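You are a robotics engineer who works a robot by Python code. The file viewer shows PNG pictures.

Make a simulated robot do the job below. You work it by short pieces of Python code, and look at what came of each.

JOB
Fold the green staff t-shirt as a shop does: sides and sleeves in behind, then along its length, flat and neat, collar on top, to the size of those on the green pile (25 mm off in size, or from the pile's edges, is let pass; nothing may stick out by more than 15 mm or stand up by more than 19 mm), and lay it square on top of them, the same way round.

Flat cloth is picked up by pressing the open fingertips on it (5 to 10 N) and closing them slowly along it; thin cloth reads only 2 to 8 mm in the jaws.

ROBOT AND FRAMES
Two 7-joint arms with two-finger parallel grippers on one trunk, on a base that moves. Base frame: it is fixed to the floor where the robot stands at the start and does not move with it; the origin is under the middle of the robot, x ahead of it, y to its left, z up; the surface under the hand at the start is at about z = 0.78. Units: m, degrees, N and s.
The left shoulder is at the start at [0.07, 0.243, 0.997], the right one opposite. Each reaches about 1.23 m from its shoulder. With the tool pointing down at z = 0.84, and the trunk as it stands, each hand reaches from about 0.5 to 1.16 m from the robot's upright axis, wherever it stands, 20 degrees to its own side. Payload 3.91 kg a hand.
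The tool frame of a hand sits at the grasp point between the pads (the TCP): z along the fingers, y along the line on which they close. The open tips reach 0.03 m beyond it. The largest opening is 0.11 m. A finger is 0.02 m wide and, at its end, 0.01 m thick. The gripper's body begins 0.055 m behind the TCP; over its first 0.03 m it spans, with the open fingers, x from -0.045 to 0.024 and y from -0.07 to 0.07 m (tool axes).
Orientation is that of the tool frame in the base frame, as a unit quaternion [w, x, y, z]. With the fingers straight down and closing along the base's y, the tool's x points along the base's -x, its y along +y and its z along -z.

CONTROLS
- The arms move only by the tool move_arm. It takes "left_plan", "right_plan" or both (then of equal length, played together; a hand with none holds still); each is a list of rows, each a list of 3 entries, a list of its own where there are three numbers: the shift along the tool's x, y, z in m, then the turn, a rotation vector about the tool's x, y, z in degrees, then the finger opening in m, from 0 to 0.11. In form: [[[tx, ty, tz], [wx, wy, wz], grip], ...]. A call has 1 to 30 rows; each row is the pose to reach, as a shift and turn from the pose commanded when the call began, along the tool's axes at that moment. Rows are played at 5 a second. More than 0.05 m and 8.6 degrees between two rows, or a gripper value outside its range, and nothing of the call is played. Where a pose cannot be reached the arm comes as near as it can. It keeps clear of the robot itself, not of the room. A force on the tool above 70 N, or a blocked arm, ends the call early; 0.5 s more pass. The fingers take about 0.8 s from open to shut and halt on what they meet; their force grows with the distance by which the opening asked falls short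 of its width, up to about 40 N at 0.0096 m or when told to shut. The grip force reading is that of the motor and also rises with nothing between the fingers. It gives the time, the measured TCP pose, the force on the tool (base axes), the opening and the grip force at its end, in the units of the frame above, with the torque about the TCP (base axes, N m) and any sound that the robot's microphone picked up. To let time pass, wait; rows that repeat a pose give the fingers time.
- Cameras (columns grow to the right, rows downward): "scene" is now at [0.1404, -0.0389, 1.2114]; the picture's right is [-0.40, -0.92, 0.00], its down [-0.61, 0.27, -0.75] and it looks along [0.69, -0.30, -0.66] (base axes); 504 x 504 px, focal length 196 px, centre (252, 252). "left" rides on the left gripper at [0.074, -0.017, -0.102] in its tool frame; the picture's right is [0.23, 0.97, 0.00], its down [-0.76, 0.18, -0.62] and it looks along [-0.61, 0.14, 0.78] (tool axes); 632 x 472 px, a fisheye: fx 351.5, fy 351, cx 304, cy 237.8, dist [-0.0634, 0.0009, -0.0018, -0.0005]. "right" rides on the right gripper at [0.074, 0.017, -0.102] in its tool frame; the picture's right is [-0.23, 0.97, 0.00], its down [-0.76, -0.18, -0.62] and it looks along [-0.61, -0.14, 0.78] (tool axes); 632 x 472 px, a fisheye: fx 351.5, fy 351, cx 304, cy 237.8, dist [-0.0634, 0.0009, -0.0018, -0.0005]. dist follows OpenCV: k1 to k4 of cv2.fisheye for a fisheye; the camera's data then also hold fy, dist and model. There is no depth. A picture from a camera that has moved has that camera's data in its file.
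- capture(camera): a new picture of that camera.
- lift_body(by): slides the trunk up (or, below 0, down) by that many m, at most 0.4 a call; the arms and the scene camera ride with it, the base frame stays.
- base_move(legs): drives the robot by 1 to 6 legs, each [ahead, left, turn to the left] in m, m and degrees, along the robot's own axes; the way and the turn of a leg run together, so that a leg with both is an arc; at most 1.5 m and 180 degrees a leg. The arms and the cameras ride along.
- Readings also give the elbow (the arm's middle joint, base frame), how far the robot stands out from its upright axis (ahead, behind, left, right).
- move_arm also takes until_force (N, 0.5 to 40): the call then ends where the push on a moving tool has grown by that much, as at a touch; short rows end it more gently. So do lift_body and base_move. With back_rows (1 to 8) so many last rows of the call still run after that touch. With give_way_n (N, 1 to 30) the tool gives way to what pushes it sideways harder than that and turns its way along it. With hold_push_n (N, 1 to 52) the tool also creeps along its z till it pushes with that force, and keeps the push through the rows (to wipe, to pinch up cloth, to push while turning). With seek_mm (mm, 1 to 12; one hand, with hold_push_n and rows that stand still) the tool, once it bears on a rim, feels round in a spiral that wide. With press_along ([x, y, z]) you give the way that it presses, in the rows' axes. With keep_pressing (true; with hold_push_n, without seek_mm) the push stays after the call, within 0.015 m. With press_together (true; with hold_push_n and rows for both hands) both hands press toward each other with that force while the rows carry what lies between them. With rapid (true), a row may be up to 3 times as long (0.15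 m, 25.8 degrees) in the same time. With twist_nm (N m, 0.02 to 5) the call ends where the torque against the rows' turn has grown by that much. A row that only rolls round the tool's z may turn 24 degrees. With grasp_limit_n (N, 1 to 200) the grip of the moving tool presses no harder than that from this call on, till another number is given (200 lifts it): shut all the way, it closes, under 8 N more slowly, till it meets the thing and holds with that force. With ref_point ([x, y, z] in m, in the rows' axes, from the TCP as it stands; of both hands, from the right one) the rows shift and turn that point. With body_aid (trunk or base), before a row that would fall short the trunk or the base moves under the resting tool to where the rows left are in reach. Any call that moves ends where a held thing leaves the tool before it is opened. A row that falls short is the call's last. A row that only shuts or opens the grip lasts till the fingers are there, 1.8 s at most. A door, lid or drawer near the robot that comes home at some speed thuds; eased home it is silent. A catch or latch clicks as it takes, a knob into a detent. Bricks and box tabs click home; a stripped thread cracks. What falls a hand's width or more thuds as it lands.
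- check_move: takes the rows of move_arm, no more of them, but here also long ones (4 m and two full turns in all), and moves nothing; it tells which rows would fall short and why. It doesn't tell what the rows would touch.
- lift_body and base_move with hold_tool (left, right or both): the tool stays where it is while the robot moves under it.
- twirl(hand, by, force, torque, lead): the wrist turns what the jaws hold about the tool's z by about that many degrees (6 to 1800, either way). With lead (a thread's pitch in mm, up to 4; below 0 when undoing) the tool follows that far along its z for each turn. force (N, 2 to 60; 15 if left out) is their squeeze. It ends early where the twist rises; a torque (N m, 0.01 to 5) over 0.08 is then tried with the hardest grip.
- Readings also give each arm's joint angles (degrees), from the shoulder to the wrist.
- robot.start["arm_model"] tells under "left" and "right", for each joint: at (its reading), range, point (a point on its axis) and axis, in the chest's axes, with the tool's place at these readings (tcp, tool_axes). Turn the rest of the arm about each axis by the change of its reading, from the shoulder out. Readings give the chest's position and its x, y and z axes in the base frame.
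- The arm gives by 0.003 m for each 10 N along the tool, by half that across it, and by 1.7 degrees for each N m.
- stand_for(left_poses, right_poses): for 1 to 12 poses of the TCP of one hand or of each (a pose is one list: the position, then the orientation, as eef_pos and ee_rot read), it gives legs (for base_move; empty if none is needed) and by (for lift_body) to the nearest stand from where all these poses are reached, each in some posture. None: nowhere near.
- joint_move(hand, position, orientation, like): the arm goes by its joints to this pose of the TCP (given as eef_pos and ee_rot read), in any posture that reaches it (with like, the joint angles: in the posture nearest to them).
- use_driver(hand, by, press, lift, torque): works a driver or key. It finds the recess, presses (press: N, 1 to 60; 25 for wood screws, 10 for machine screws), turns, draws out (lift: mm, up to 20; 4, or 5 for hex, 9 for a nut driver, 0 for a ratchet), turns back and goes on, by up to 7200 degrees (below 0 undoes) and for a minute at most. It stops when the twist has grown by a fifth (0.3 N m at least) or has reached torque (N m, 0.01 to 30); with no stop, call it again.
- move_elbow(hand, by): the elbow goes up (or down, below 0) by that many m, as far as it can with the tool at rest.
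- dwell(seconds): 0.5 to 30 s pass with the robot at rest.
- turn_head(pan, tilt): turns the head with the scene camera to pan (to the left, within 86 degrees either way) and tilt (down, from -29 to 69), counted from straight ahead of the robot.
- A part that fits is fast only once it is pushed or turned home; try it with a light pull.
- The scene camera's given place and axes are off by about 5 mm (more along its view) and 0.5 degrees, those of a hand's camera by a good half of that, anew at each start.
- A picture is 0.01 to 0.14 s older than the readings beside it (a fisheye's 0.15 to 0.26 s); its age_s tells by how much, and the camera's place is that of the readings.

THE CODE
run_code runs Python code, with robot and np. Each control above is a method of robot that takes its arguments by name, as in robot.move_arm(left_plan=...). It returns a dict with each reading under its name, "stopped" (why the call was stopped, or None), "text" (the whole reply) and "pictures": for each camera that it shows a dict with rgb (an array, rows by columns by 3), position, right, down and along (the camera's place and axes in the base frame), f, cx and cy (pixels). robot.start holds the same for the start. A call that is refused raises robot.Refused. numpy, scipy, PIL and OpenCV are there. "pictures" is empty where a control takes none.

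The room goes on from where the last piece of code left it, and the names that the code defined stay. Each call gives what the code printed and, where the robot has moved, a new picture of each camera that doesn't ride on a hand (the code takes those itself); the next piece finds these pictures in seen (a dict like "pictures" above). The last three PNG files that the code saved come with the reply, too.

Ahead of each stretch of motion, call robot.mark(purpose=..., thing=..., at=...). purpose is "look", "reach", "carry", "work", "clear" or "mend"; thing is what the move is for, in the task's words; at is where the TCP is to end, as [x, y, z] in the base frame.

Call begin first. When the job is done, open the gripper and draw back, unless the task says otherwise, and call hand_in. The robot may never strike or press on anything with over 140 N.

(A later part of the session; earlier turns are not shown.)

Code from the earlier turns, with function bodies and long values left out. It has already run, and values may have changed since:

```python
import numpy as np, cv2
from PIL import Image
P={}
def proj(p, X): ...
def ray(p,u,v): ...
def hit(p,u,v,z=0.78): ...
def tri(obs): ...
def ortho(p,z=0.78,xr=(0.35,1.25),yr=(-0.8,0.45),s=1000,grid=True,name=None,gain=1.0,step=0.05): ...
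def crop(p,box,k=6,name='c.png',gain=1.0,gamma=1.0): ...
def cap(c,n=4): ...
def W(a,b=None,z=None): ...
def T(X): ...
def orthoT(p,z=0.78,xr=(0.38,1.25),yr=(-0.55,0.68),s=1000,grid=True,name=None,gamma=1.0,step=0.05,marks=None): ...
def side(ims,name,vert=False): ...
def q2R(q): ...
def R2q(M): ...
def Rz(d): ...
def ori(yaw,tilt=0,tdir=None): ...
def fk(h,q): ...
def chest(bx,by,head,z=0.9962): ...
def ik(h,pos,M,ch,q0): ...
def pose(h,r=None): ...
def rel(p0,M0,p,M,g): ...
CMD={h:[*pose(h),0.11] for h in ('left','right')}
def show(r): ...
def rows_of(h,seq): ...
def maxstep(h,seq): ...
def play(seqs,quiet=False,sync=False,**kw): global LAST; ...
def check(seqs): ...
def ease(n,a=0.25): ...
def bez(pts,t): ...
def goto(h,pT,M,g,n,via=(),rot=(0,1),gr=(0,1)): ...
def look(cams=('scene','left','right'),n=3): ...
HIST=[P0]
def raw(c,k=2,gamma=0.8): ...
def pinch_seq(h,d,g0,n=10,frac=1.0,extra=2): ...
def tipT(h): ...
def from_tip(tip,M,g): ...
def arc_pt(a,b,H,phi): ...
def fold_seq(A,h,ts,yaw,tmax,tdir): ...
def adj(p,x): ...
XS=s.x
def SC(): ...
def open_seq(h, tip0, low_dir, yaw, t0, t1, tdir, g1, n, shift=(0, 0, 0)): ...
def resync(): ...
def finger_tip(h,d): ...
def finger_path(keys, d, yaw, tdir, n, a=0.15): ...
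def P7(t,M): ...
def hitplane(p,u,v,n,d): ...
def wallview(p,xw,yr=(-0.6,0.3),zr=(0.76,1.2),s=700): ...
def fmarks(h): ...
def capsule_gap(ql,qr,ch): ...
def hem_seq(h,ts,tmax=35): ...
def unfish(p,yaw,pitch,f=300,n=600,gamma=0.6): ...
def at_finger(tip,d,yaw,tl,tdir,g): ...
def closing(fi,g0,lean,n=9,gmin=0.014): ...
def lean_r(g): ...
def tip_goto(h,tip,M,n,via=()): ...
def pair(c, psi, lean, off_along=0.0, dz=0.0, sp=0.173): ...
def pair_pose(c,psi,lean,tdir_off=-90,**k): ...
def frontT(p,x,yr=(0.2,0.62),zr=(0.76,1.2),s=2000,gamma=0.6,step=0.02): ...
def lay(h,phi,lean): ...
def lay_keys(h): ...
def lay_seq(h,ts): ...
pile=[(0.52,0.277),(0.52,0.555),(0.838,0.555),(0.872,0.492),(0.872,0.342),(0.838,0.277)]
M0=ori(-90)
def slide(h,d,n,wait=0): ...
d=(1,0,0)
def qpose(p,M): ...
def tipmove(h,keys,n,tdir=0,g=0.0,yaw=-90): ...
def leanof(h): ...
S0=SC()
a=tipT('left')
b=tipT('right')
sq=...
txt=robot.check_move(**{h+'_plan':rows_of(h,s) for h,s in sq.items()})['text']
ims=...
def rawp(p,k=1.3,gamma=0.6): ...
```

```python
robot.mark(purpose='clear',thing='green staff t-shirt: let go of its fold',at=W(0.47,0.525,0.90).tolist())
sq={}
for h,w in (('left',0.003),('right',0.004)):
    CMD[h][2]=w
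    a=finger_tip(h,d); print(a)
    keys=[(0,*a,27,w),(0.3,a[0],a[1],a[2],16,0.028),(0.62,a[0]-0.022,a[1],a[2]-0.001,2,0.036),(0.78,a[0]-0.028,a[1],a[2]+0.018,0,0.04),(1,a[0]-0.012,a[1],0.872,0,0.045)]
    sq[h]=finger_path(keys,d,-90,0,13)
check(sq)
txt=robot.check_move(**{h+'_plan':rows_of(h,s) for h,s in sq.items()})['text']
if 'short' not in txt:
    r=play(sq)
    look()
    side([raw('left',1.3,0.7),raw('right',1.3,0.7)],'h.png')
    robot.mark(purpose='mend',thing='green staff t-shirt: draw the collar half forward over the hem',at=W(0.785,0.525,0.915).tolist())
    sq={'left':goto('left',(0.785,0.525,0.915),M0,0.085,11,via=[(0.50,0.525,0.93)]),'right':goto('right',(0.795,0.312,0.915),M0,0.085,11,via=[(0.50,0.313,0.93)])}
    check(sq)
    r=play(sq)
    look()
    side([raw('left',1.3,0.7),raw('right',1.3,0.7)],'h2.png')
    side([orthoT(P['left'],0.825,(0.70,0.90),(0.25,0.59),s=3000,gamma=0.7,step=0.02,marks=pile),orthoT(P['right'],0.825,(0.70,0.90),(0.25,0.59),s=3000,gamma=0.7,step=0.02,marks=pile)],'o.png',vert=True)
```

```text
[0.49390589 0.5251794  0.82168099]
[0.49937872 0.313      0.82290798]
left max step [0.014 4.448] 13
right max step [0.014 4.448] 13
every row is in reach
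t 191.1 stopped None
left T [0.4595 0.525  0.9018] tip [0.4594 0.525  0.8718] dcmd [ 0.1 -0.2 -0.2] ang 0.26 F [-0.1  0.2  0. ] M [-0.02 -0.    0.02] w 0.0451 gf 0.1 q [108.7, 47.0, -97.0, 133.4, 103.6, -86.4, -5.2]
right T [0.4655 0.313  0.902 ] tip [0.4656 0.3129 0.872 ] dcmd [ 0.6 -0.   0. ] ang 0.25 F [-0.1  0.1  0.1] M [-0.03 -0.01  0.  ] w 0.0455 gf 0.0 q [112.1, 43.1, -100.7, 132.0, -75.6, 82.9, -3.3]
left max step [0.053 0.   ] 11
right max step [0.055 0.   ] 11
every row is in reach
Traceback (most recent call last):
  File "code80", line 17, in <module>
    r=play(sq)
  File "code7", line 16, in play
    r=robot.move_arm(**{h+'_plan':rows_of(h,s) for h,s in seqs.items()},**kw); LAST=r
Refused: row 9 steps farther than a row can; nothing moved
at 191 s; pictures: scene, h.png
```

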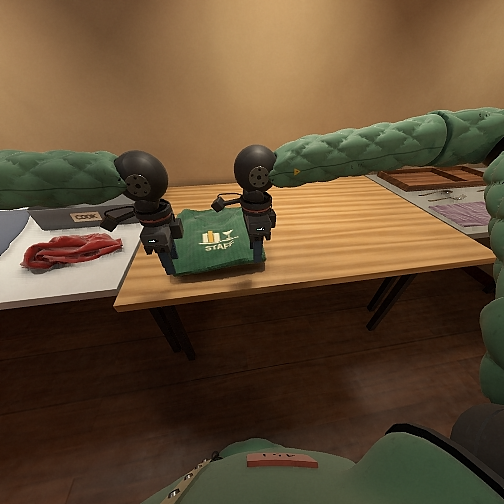

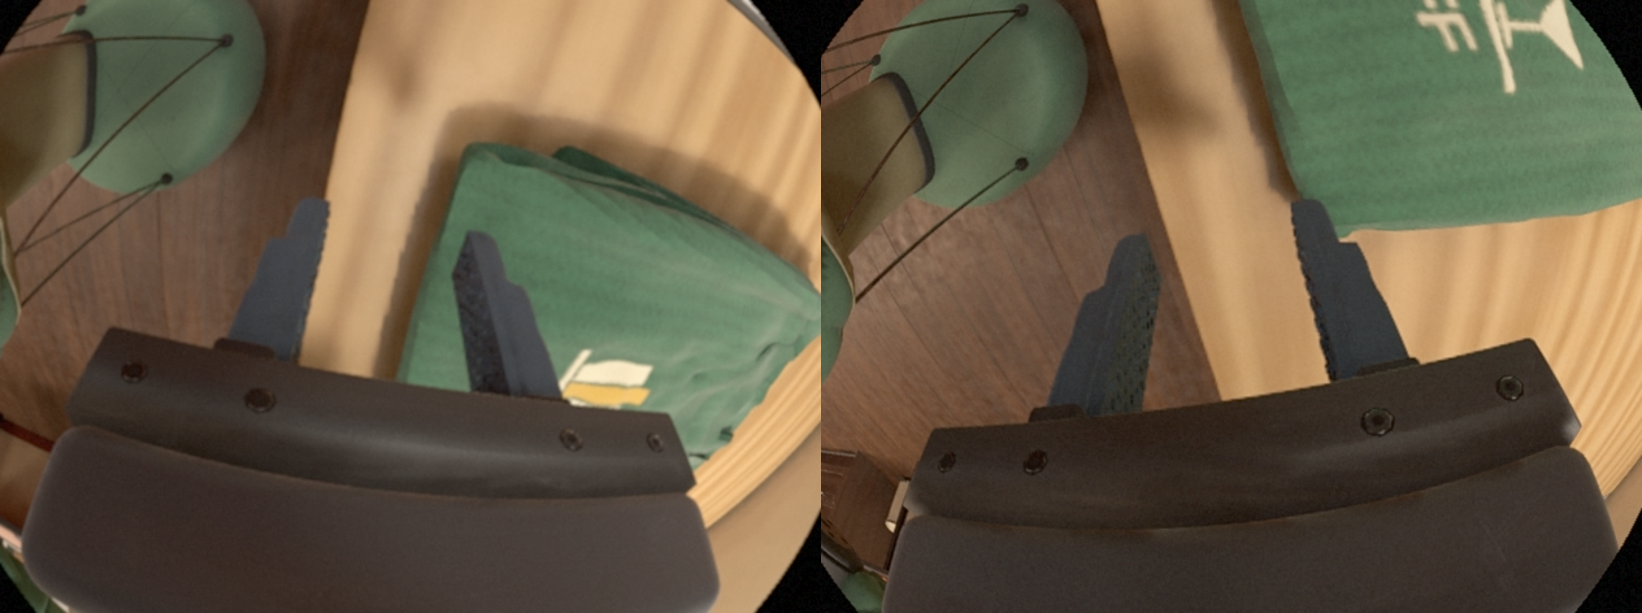

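```python
A=orthoT(P['left'],0.81,(0.45,0.62),(0.42,0.59),s=3000,gamma=0.6,step=0.02,marks=pile)
B=orthoT(P['right'],0.815,(0.45,0.62),(0.25,0.42),s=3000,gamma=0.6,step=0.02,marks=pile)
side([A,B],'s.png')
sq={'left':goto('left',(0.785,0.525,0.915),M0,0.085,11,via=[(0.60,0.525,0.93)]),'right':goto('right',(0.795,0.312,0.915),M0,0.085,11,via=[(0.61,0.313,0.93)])}
check(sq)
r=play(sq)
look()
side([raw('left',1.3,0.7),raw('right',1.3,0.7)],'h2.png')
side([orthoT(P['left'],0.825,(0.70,0.90),(0.25,0.59),s=3000,gamma=0.7,step=0.02,marks=pile),orthoT(P['right'],0.825,(0.70,0.90),(0.25,0.59),s=3000,gamma=0.7,step=0.02,marks=pile)],'o.png',vert=True)
```

```text
left max step [0.039 0.   ] 11
right max step [0.039 0.   ] 11
every row is in reach
t 193.9 stopped None
left T [0.7853 0.5251 0.9144] tip [0.7852 0.5251 0.8844] dcmd [ 0.3  0.1 -0.6] ang 0.23 F [ 0.   0.4 -0.2] M [-0.04  0.    0.02] w 0.084 gf 0.0 q [103.8, 33.0, -97.8, 88.8, 101.1, -89.9, -35.1]
right T [0.7954 0.3116 0.9157] tip [0.7954 0.3115 0.8857] dcmd [ 0.4 -0.4  0.7] ang 0.27 F [ 0.  -0.1 -0.1] M [-0.01  0.02 -0.01] w 0.0836 gf 0.0 q [106.2, 30.1, -101.5, 86.6, -76.4, 87.5, -34.7]
at 194 s; pictures: scene, s.png, h2.png, o.png
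```

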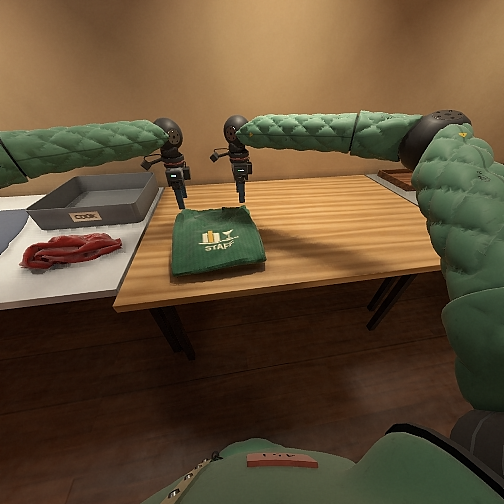

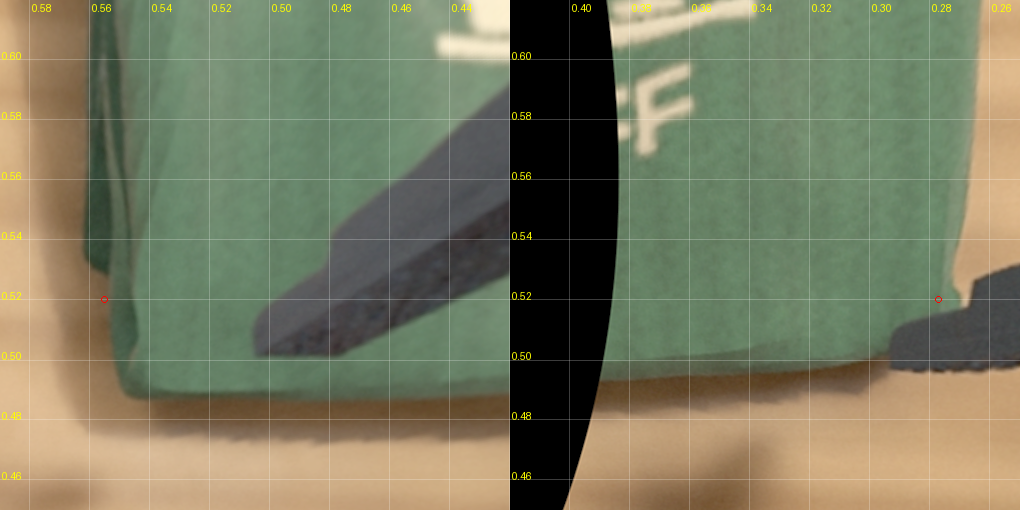

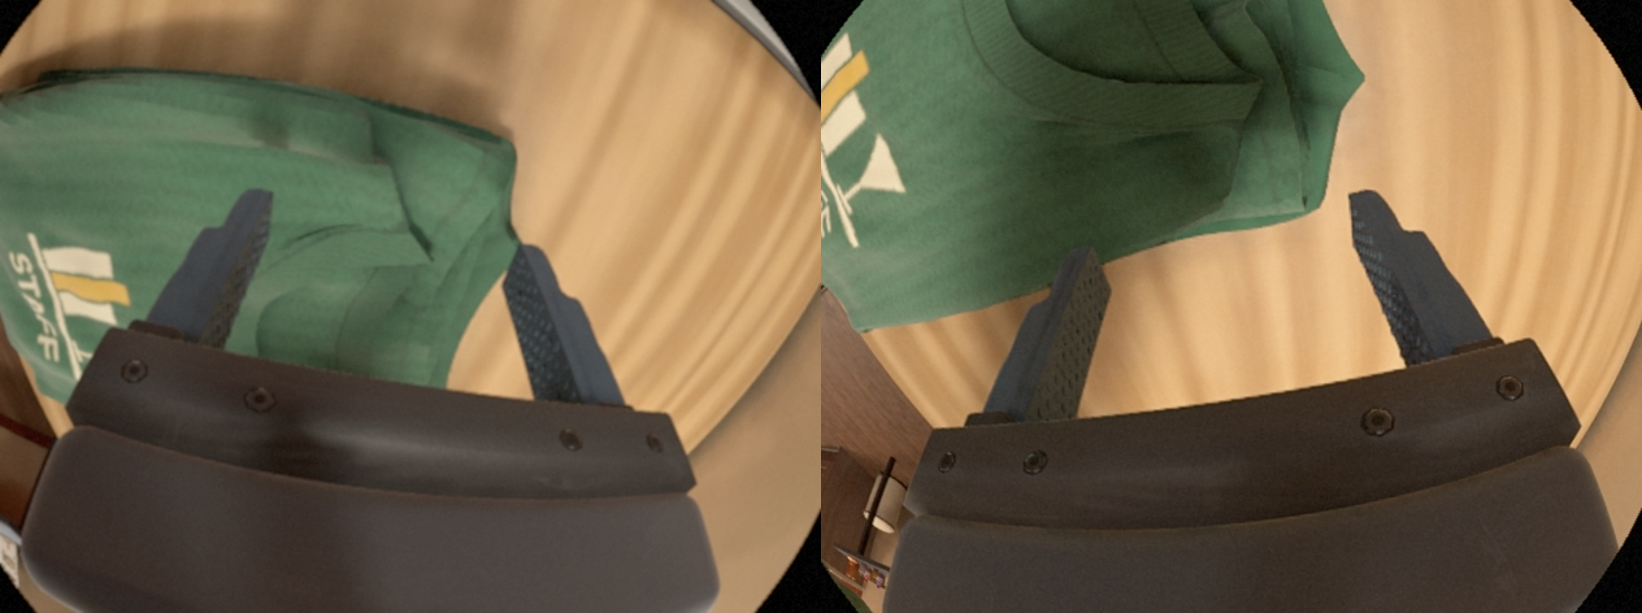

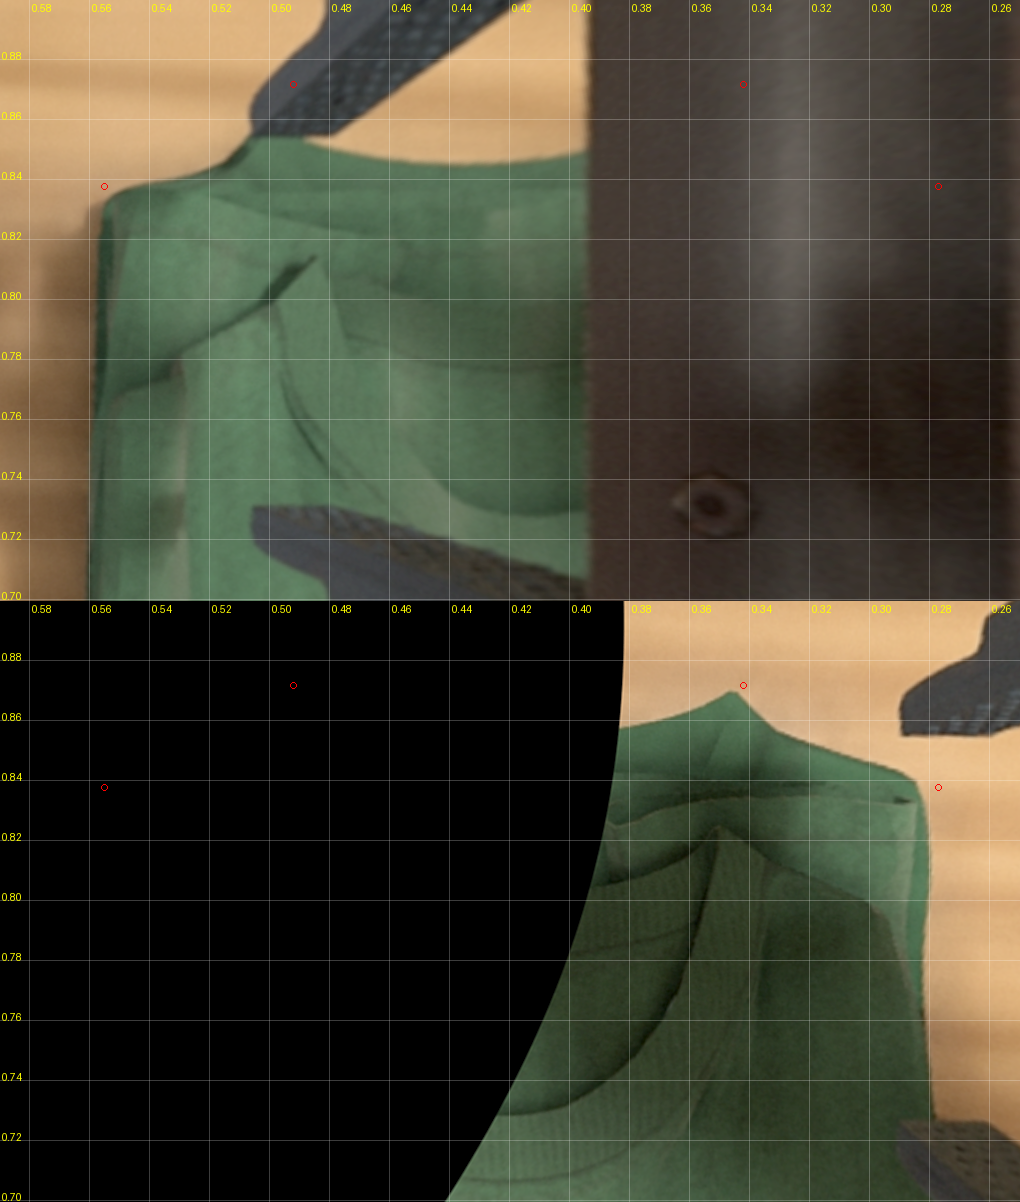

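```python
A=crop(P['left'],(230,70,420,260),5,'c.png',gamma=0.6)
B=crop(P['right'],(240,0,430,190),5,'c.png',gamma=0.55)
side([A,B],'h.png')
crop(P['scene'],(164,196,270,284),12,'s.png',gamma=0.8)
S=SC()
side([frontT(S,0.83,(0.24,0.60),(0.78,0.88),s=4000,step=0.01),frontT(HIST[-2]['left'],0.83,(0.24,0.60),(0.78,0.88),s=4000,step=0.01),frontT(HIST[-3]['left'],0.83,(0.24,0.60),(0.78,0.88),s=4000,step=0.01)],'o.png',vert=True)
```

```text
at 194 s; pictures: h.png, s.png, o.png
```

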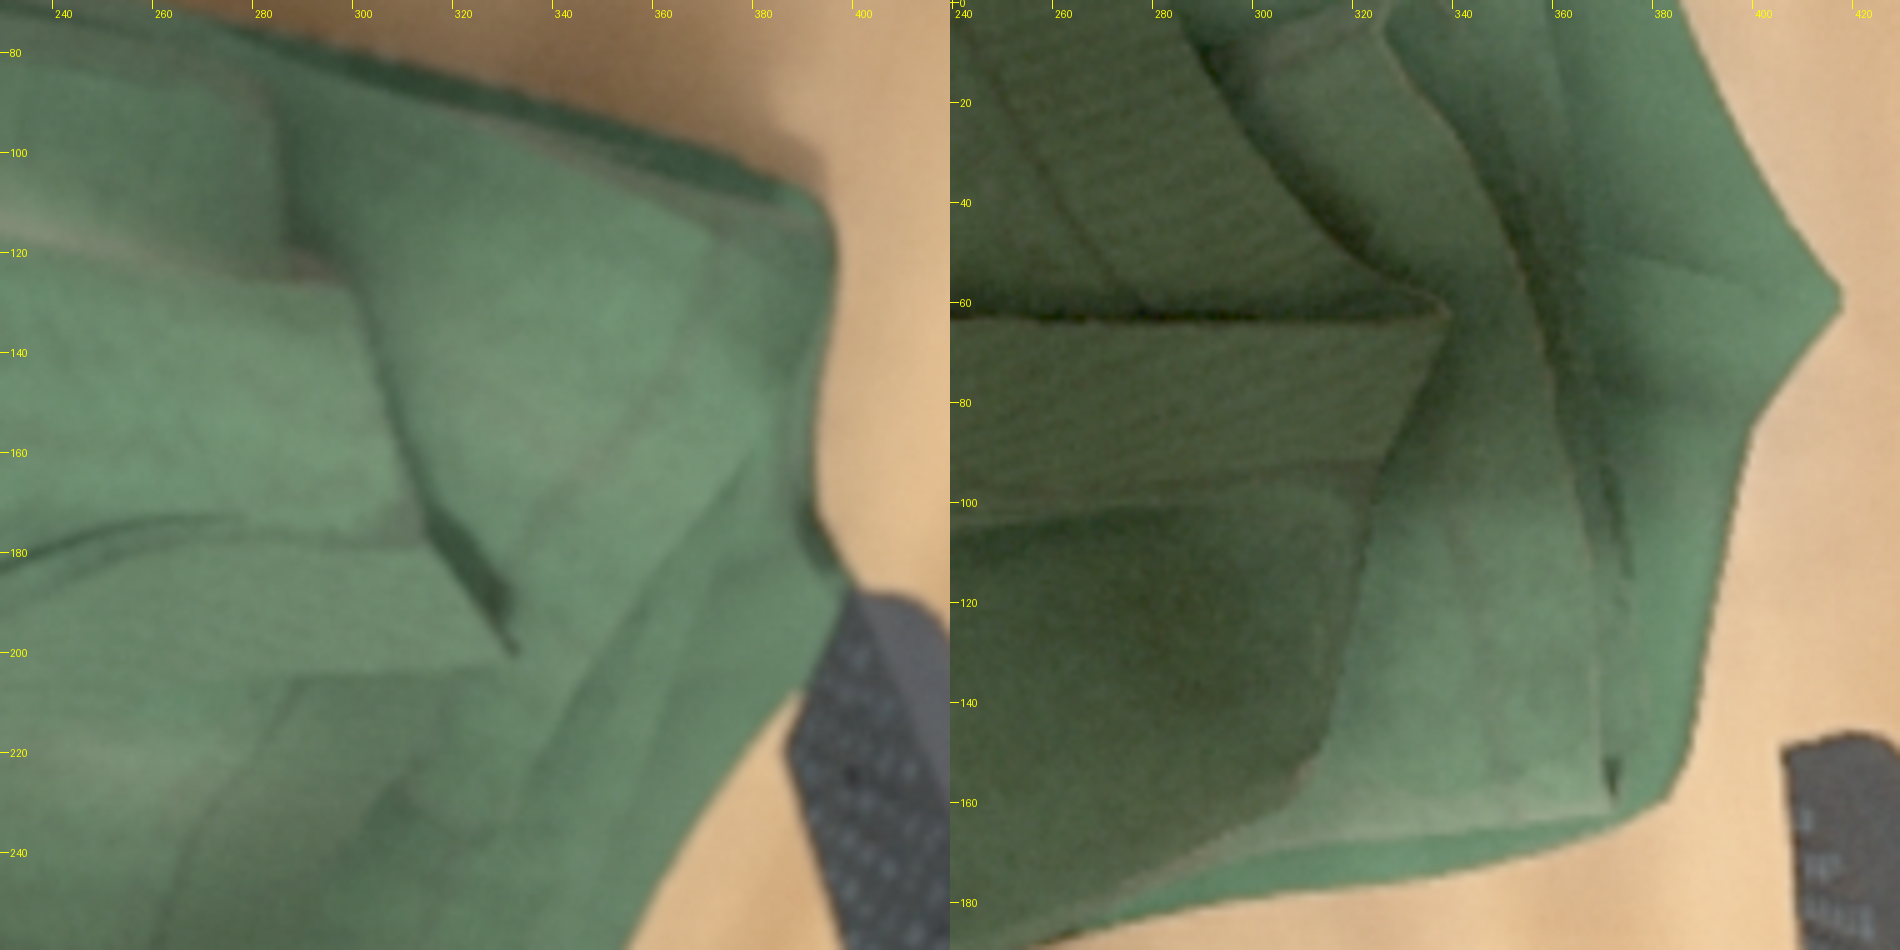

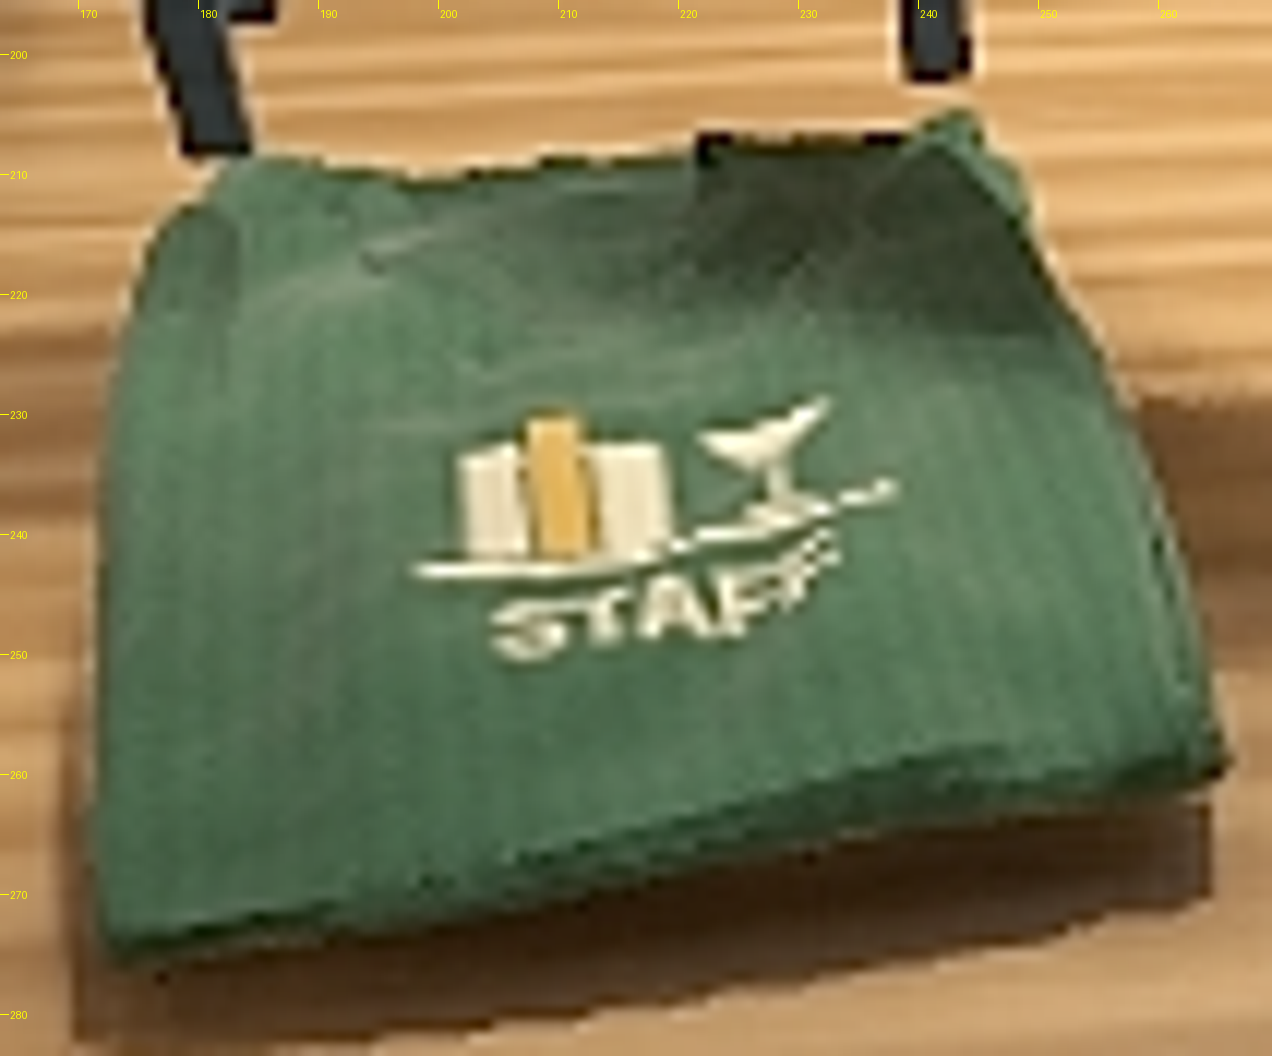

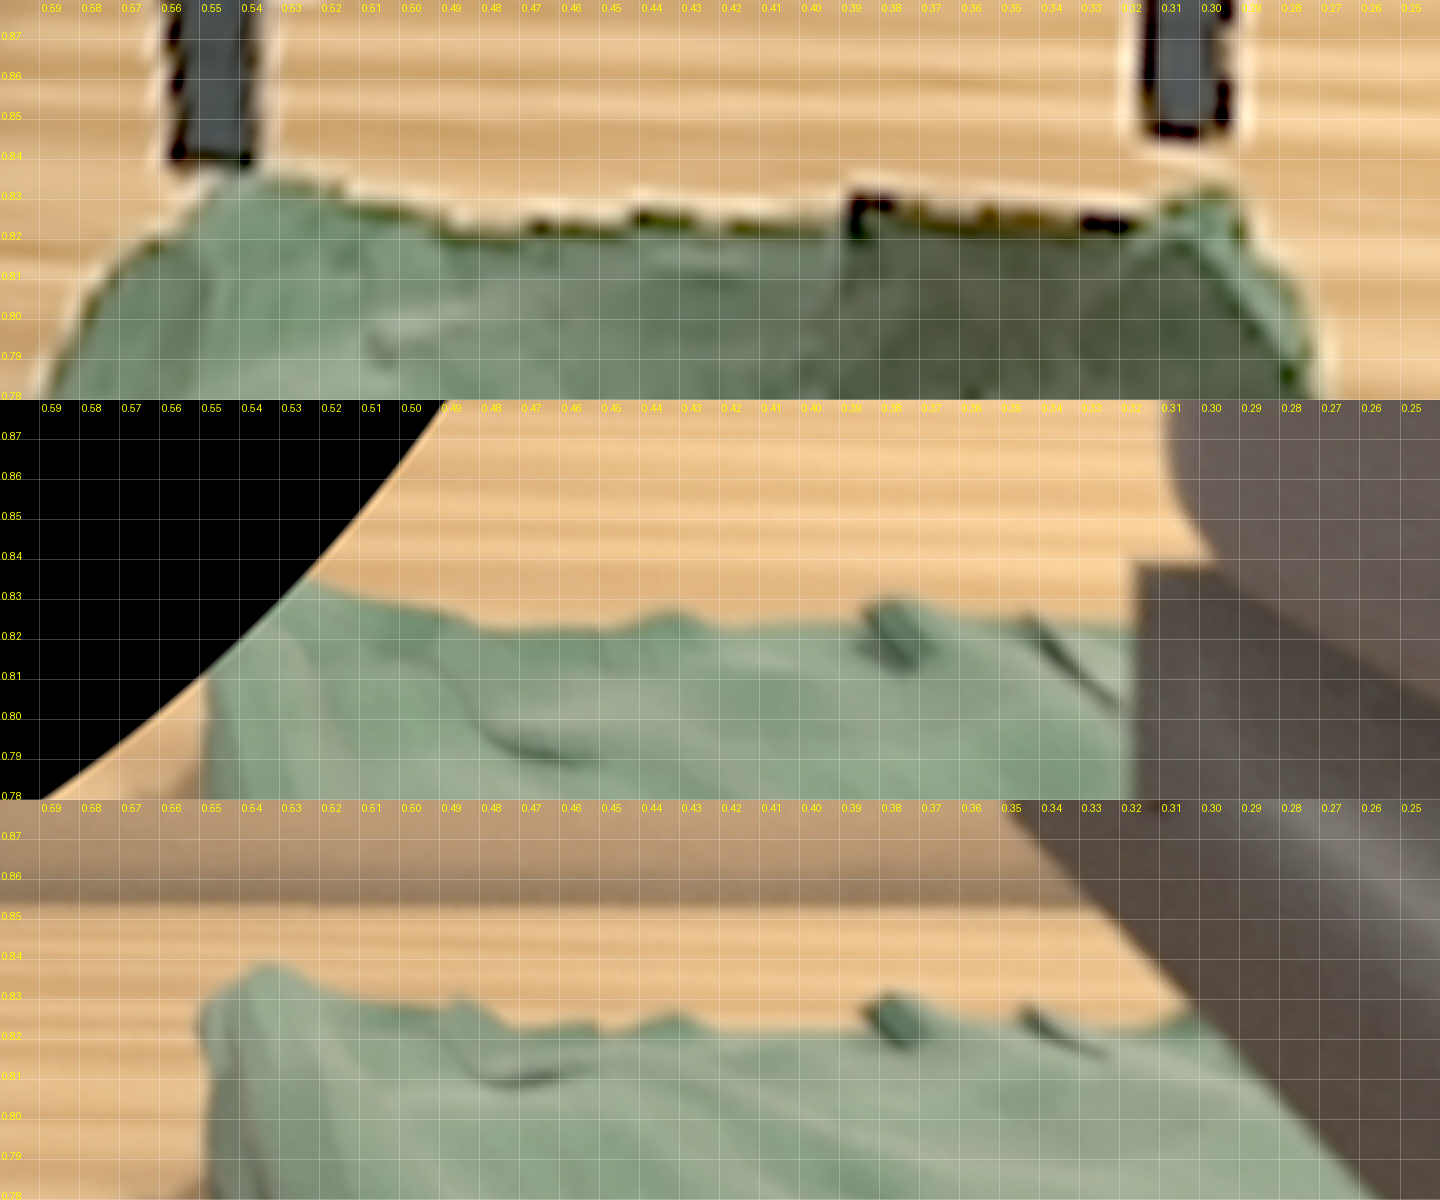

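```python
dn=(-1,0,0)
robot.mark(purpose='mend',thing='green staff t-shirt: pinch its shoulders',at=W(0.776,0.535,0.857).tolist())
tg={'left':(0.755,0.535,0.829),'right':(0.777,0.314,0.829)}
sq={}
for h in tg:
    a=finger_tip(h,dn); b=tg[h]; print(a)
    keys=[(0,*a,0,0.085),(0.55,b[0],b[1],0.858,4,0.041),(1,*b,5,0.039)]
    sq[h]=finger_path(keys,dn,-90,180,9)
check(sq)
r=play(sq)
look()
print(fmarks('left'),fmarks('right'))
A=crop(P['left'],(180,60,460,300),3,'c.png',gamma=0.55)
B=crop(P['right'],(200,40,480,280),3,'c.png',gamma=0.5)
side([A,B],'h.png')
side([orthoT(P['left'],0.828,(0.72,0.86),(0.46,0.58),s=5000,gamma=0.55,step=0.01,marks=fmarks('left')),orthoT(P['right'],0.828,(0.72,0.86),(0.26,0.38),s=5000,gamma=0.5,step=0.01,marks=fmarks('right'))],'o.png')
crop(P['scene'],(164,186,270,284),10,'s.png',gamma=0.8)
```

```text
[0.7425 0.525  0.885 ]
[0.7525 0.312  0.885 ]
left max step [0.008 1.121] 9
right max step [0.008 1.121] 9
every row is in reach
t 196.3 stopped None
left T [0.7772 0.5351 0.8568] tip [0.7745 0.5353 0.8269] dcmd [ 0.1  0.1 -0.4] ang 0.32 F [0.1 0.2 0.5] M [-0.01  0.04  0.01] w 0.0392 gf 0.5 q [100.7, 33.5, -99.3, 88.7, 102.4, -89.6, -36.0]
right T [0.7989 0.3137 0.8571] tip [0.7963 0.3138 0.8272] dcmd [-0.2 -0.3 -0.1] ang 0.23 F [ 0.2 -0.1  0.4] M [-0.02  0.04 -0.01] w 0.0385 gf 0.1 q [102.6, 28.9, -102.7, 84.2, -74.7, 87.1, -36.4]
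[array([0.75501045, 0.52521008, 0.82861074]), array([0.7549513 , 0.54520979, 0.82870063]), array([0.79405594, 0.52534117, 0.82513614]), array([0.79399679, 0.54534088, 0.82522603])] [array([0.77706337, 0.30384659, 0.82886012]), array([0.77711541, 0.32384643, 0.82892008]), array([0.81541706, 0.30375684, 0.82550805]), array([0.8154691 , 0.32375668, 0.82556801])]
at 196 s; pictures: scene, h.png, o.png, s.png
```

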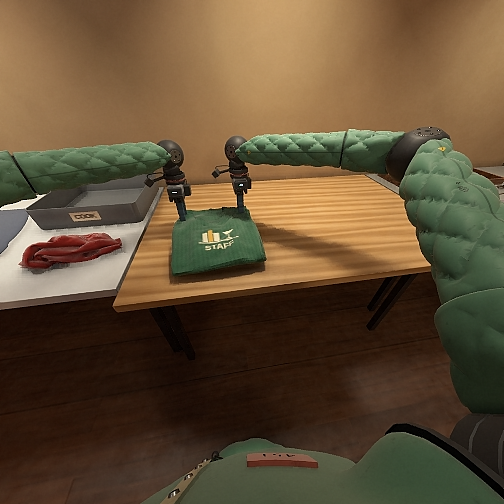

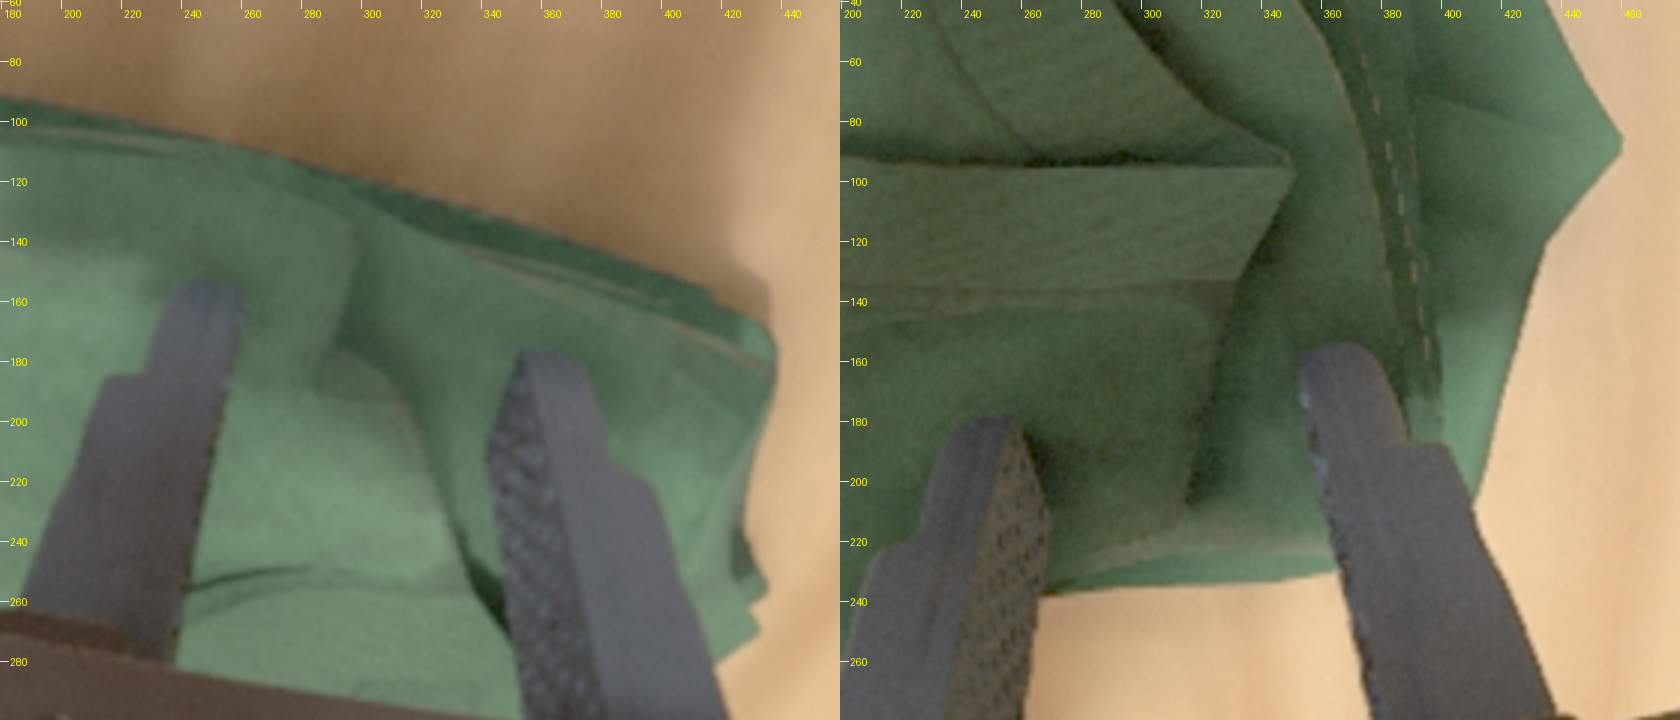

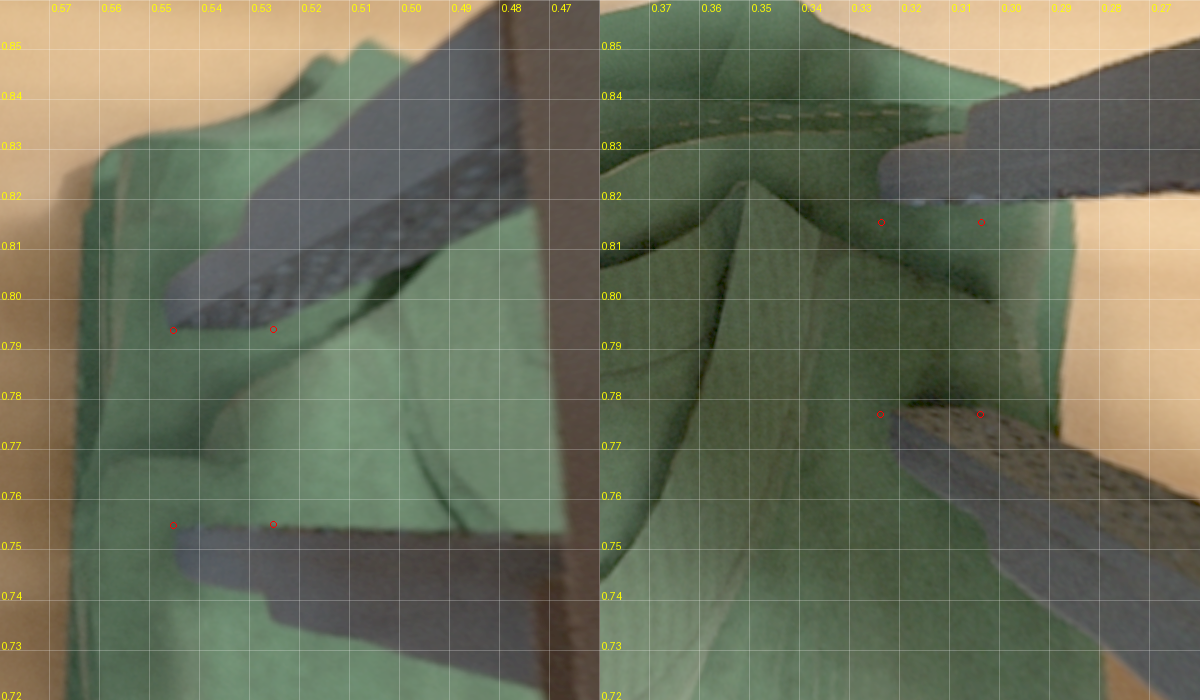

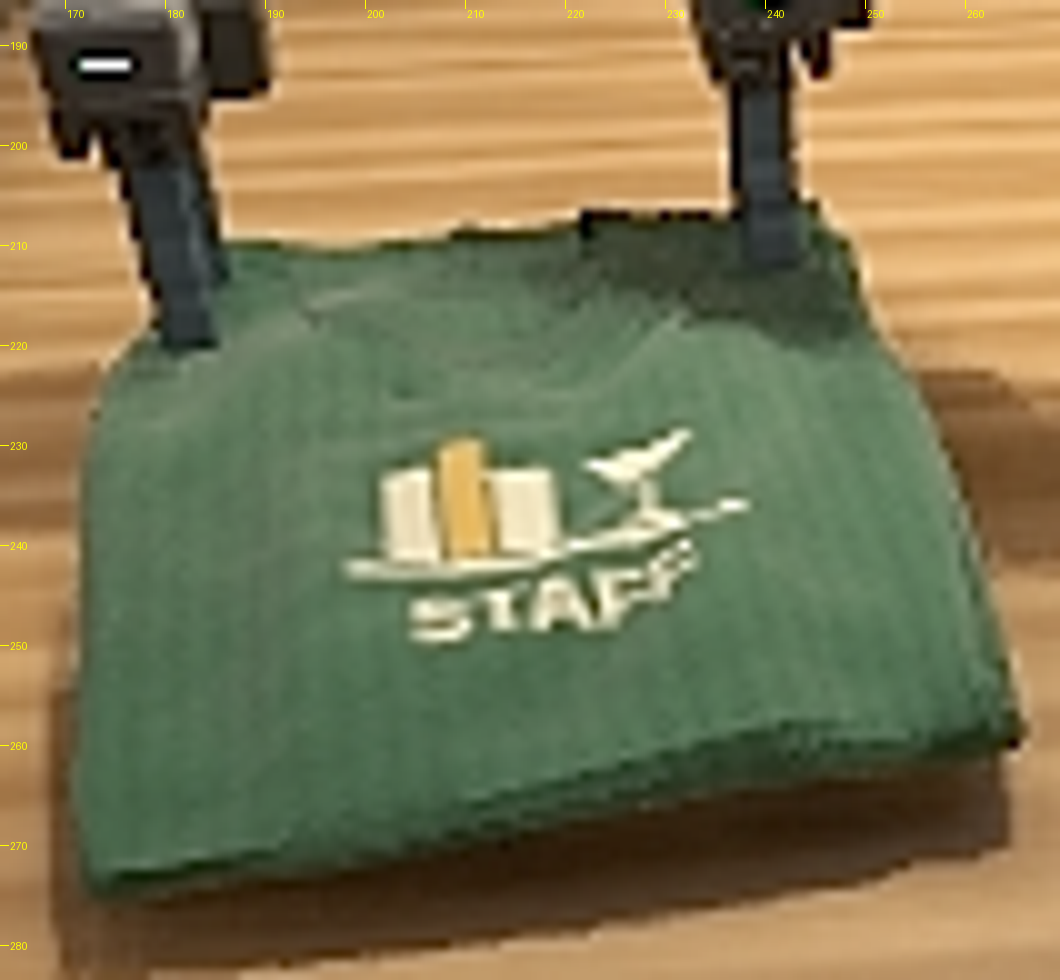

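```python
P0=dict(P); S0=SC()
sq={}
for h in tg:
    a=finger_tip(h,d); print(a)
    keys=[(0,*a,5,0.039),(0.3,a[0],a[1],0.8215,4,0.039),(1,a[0],a[1],0.8215,6,0.025)]
    sq[h]=finger_path(keys,d,-90,180,7)
check(sq)
r=play(sq)
look()
print(fmarks('left'),fmarks('right'))
def pair(Pp,z=0.826): return [orthoT(Pp['left'],z,(0.72,0.86),(0.46,0.58),s=4000,gamma=0.55,step=0.01),orthoT(Pp['right'],z,(0.72,0.86),(0.27,0.39),s=4000,gamma=0.5,step=0.01)]
a0,b0=pair(P0); a1,b1=pair(P)
side([a0,a1,b0,b1],'o.png')
side([raw('left',1.3,0.6),raw('right',1.3,0.55)],'h.png')
side([orthoT(S0,0.83,(0.45,0.92),(0.22,0.62),s=1800,gamma=0.7,marks=pile),orthoT(SC(),0.83,(0.45,0.92),(0.22,0.62),s=1800,gamma=0.7,marks=pile)],'s.png')
```

```text
[0.79385159 0.535      0.82560093]
[0.81585159 0.314      0.82560093]
left max step [0.003 0.698] 7
right max step [0.003 0.698] 7
every row is in reach
t 198.8 stopped None
left T [0.7852 0.5357 0.8517] tip [0.782  0.5358 0.8219] dcmd [ 0.7  0.7 -0.9] ang 0.27 F [-0.4  0.2  0.2] M [ 0.   -0.01  0.02] w 0.0252 gf 0.1 q [100.3, 32.8, -99.8, 86.8, 103.2, -89.9, -37.2]
right T [0.8068 0.3135 0.8528] tip [0.8037 0.3137 0.823 ] dcmd [ 0.3 -0.5  0.2] ang 0.24 F [ 0.1 -0.1  0.1] M [-0.01  0.03 -0.01] w 0.0233 gf 0.1 q [101.9, 28.2, -102.7, 82.3, -74.3, 87.7, -37.5]
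[array([0.76950655, 0.52582393, 0.82318297]), array([0.76947876, 0.54582376, 0.8232592 ]), array([0.79456176, 0.52586902, 0.82048588]), array([0.79453397, 0.54586886, 0.82056211])] [array([0.79207992, 0.30367944, 0.82413808]), array([0.79210852, 0.32367926, 0.82421758]), array([0.81525302, 0.30365596, 0.82170967]), array([0.81528161, 0.32365578, 0.82178917])]
at 199 s; pictures: scene, o.png, h.png, s.png
```

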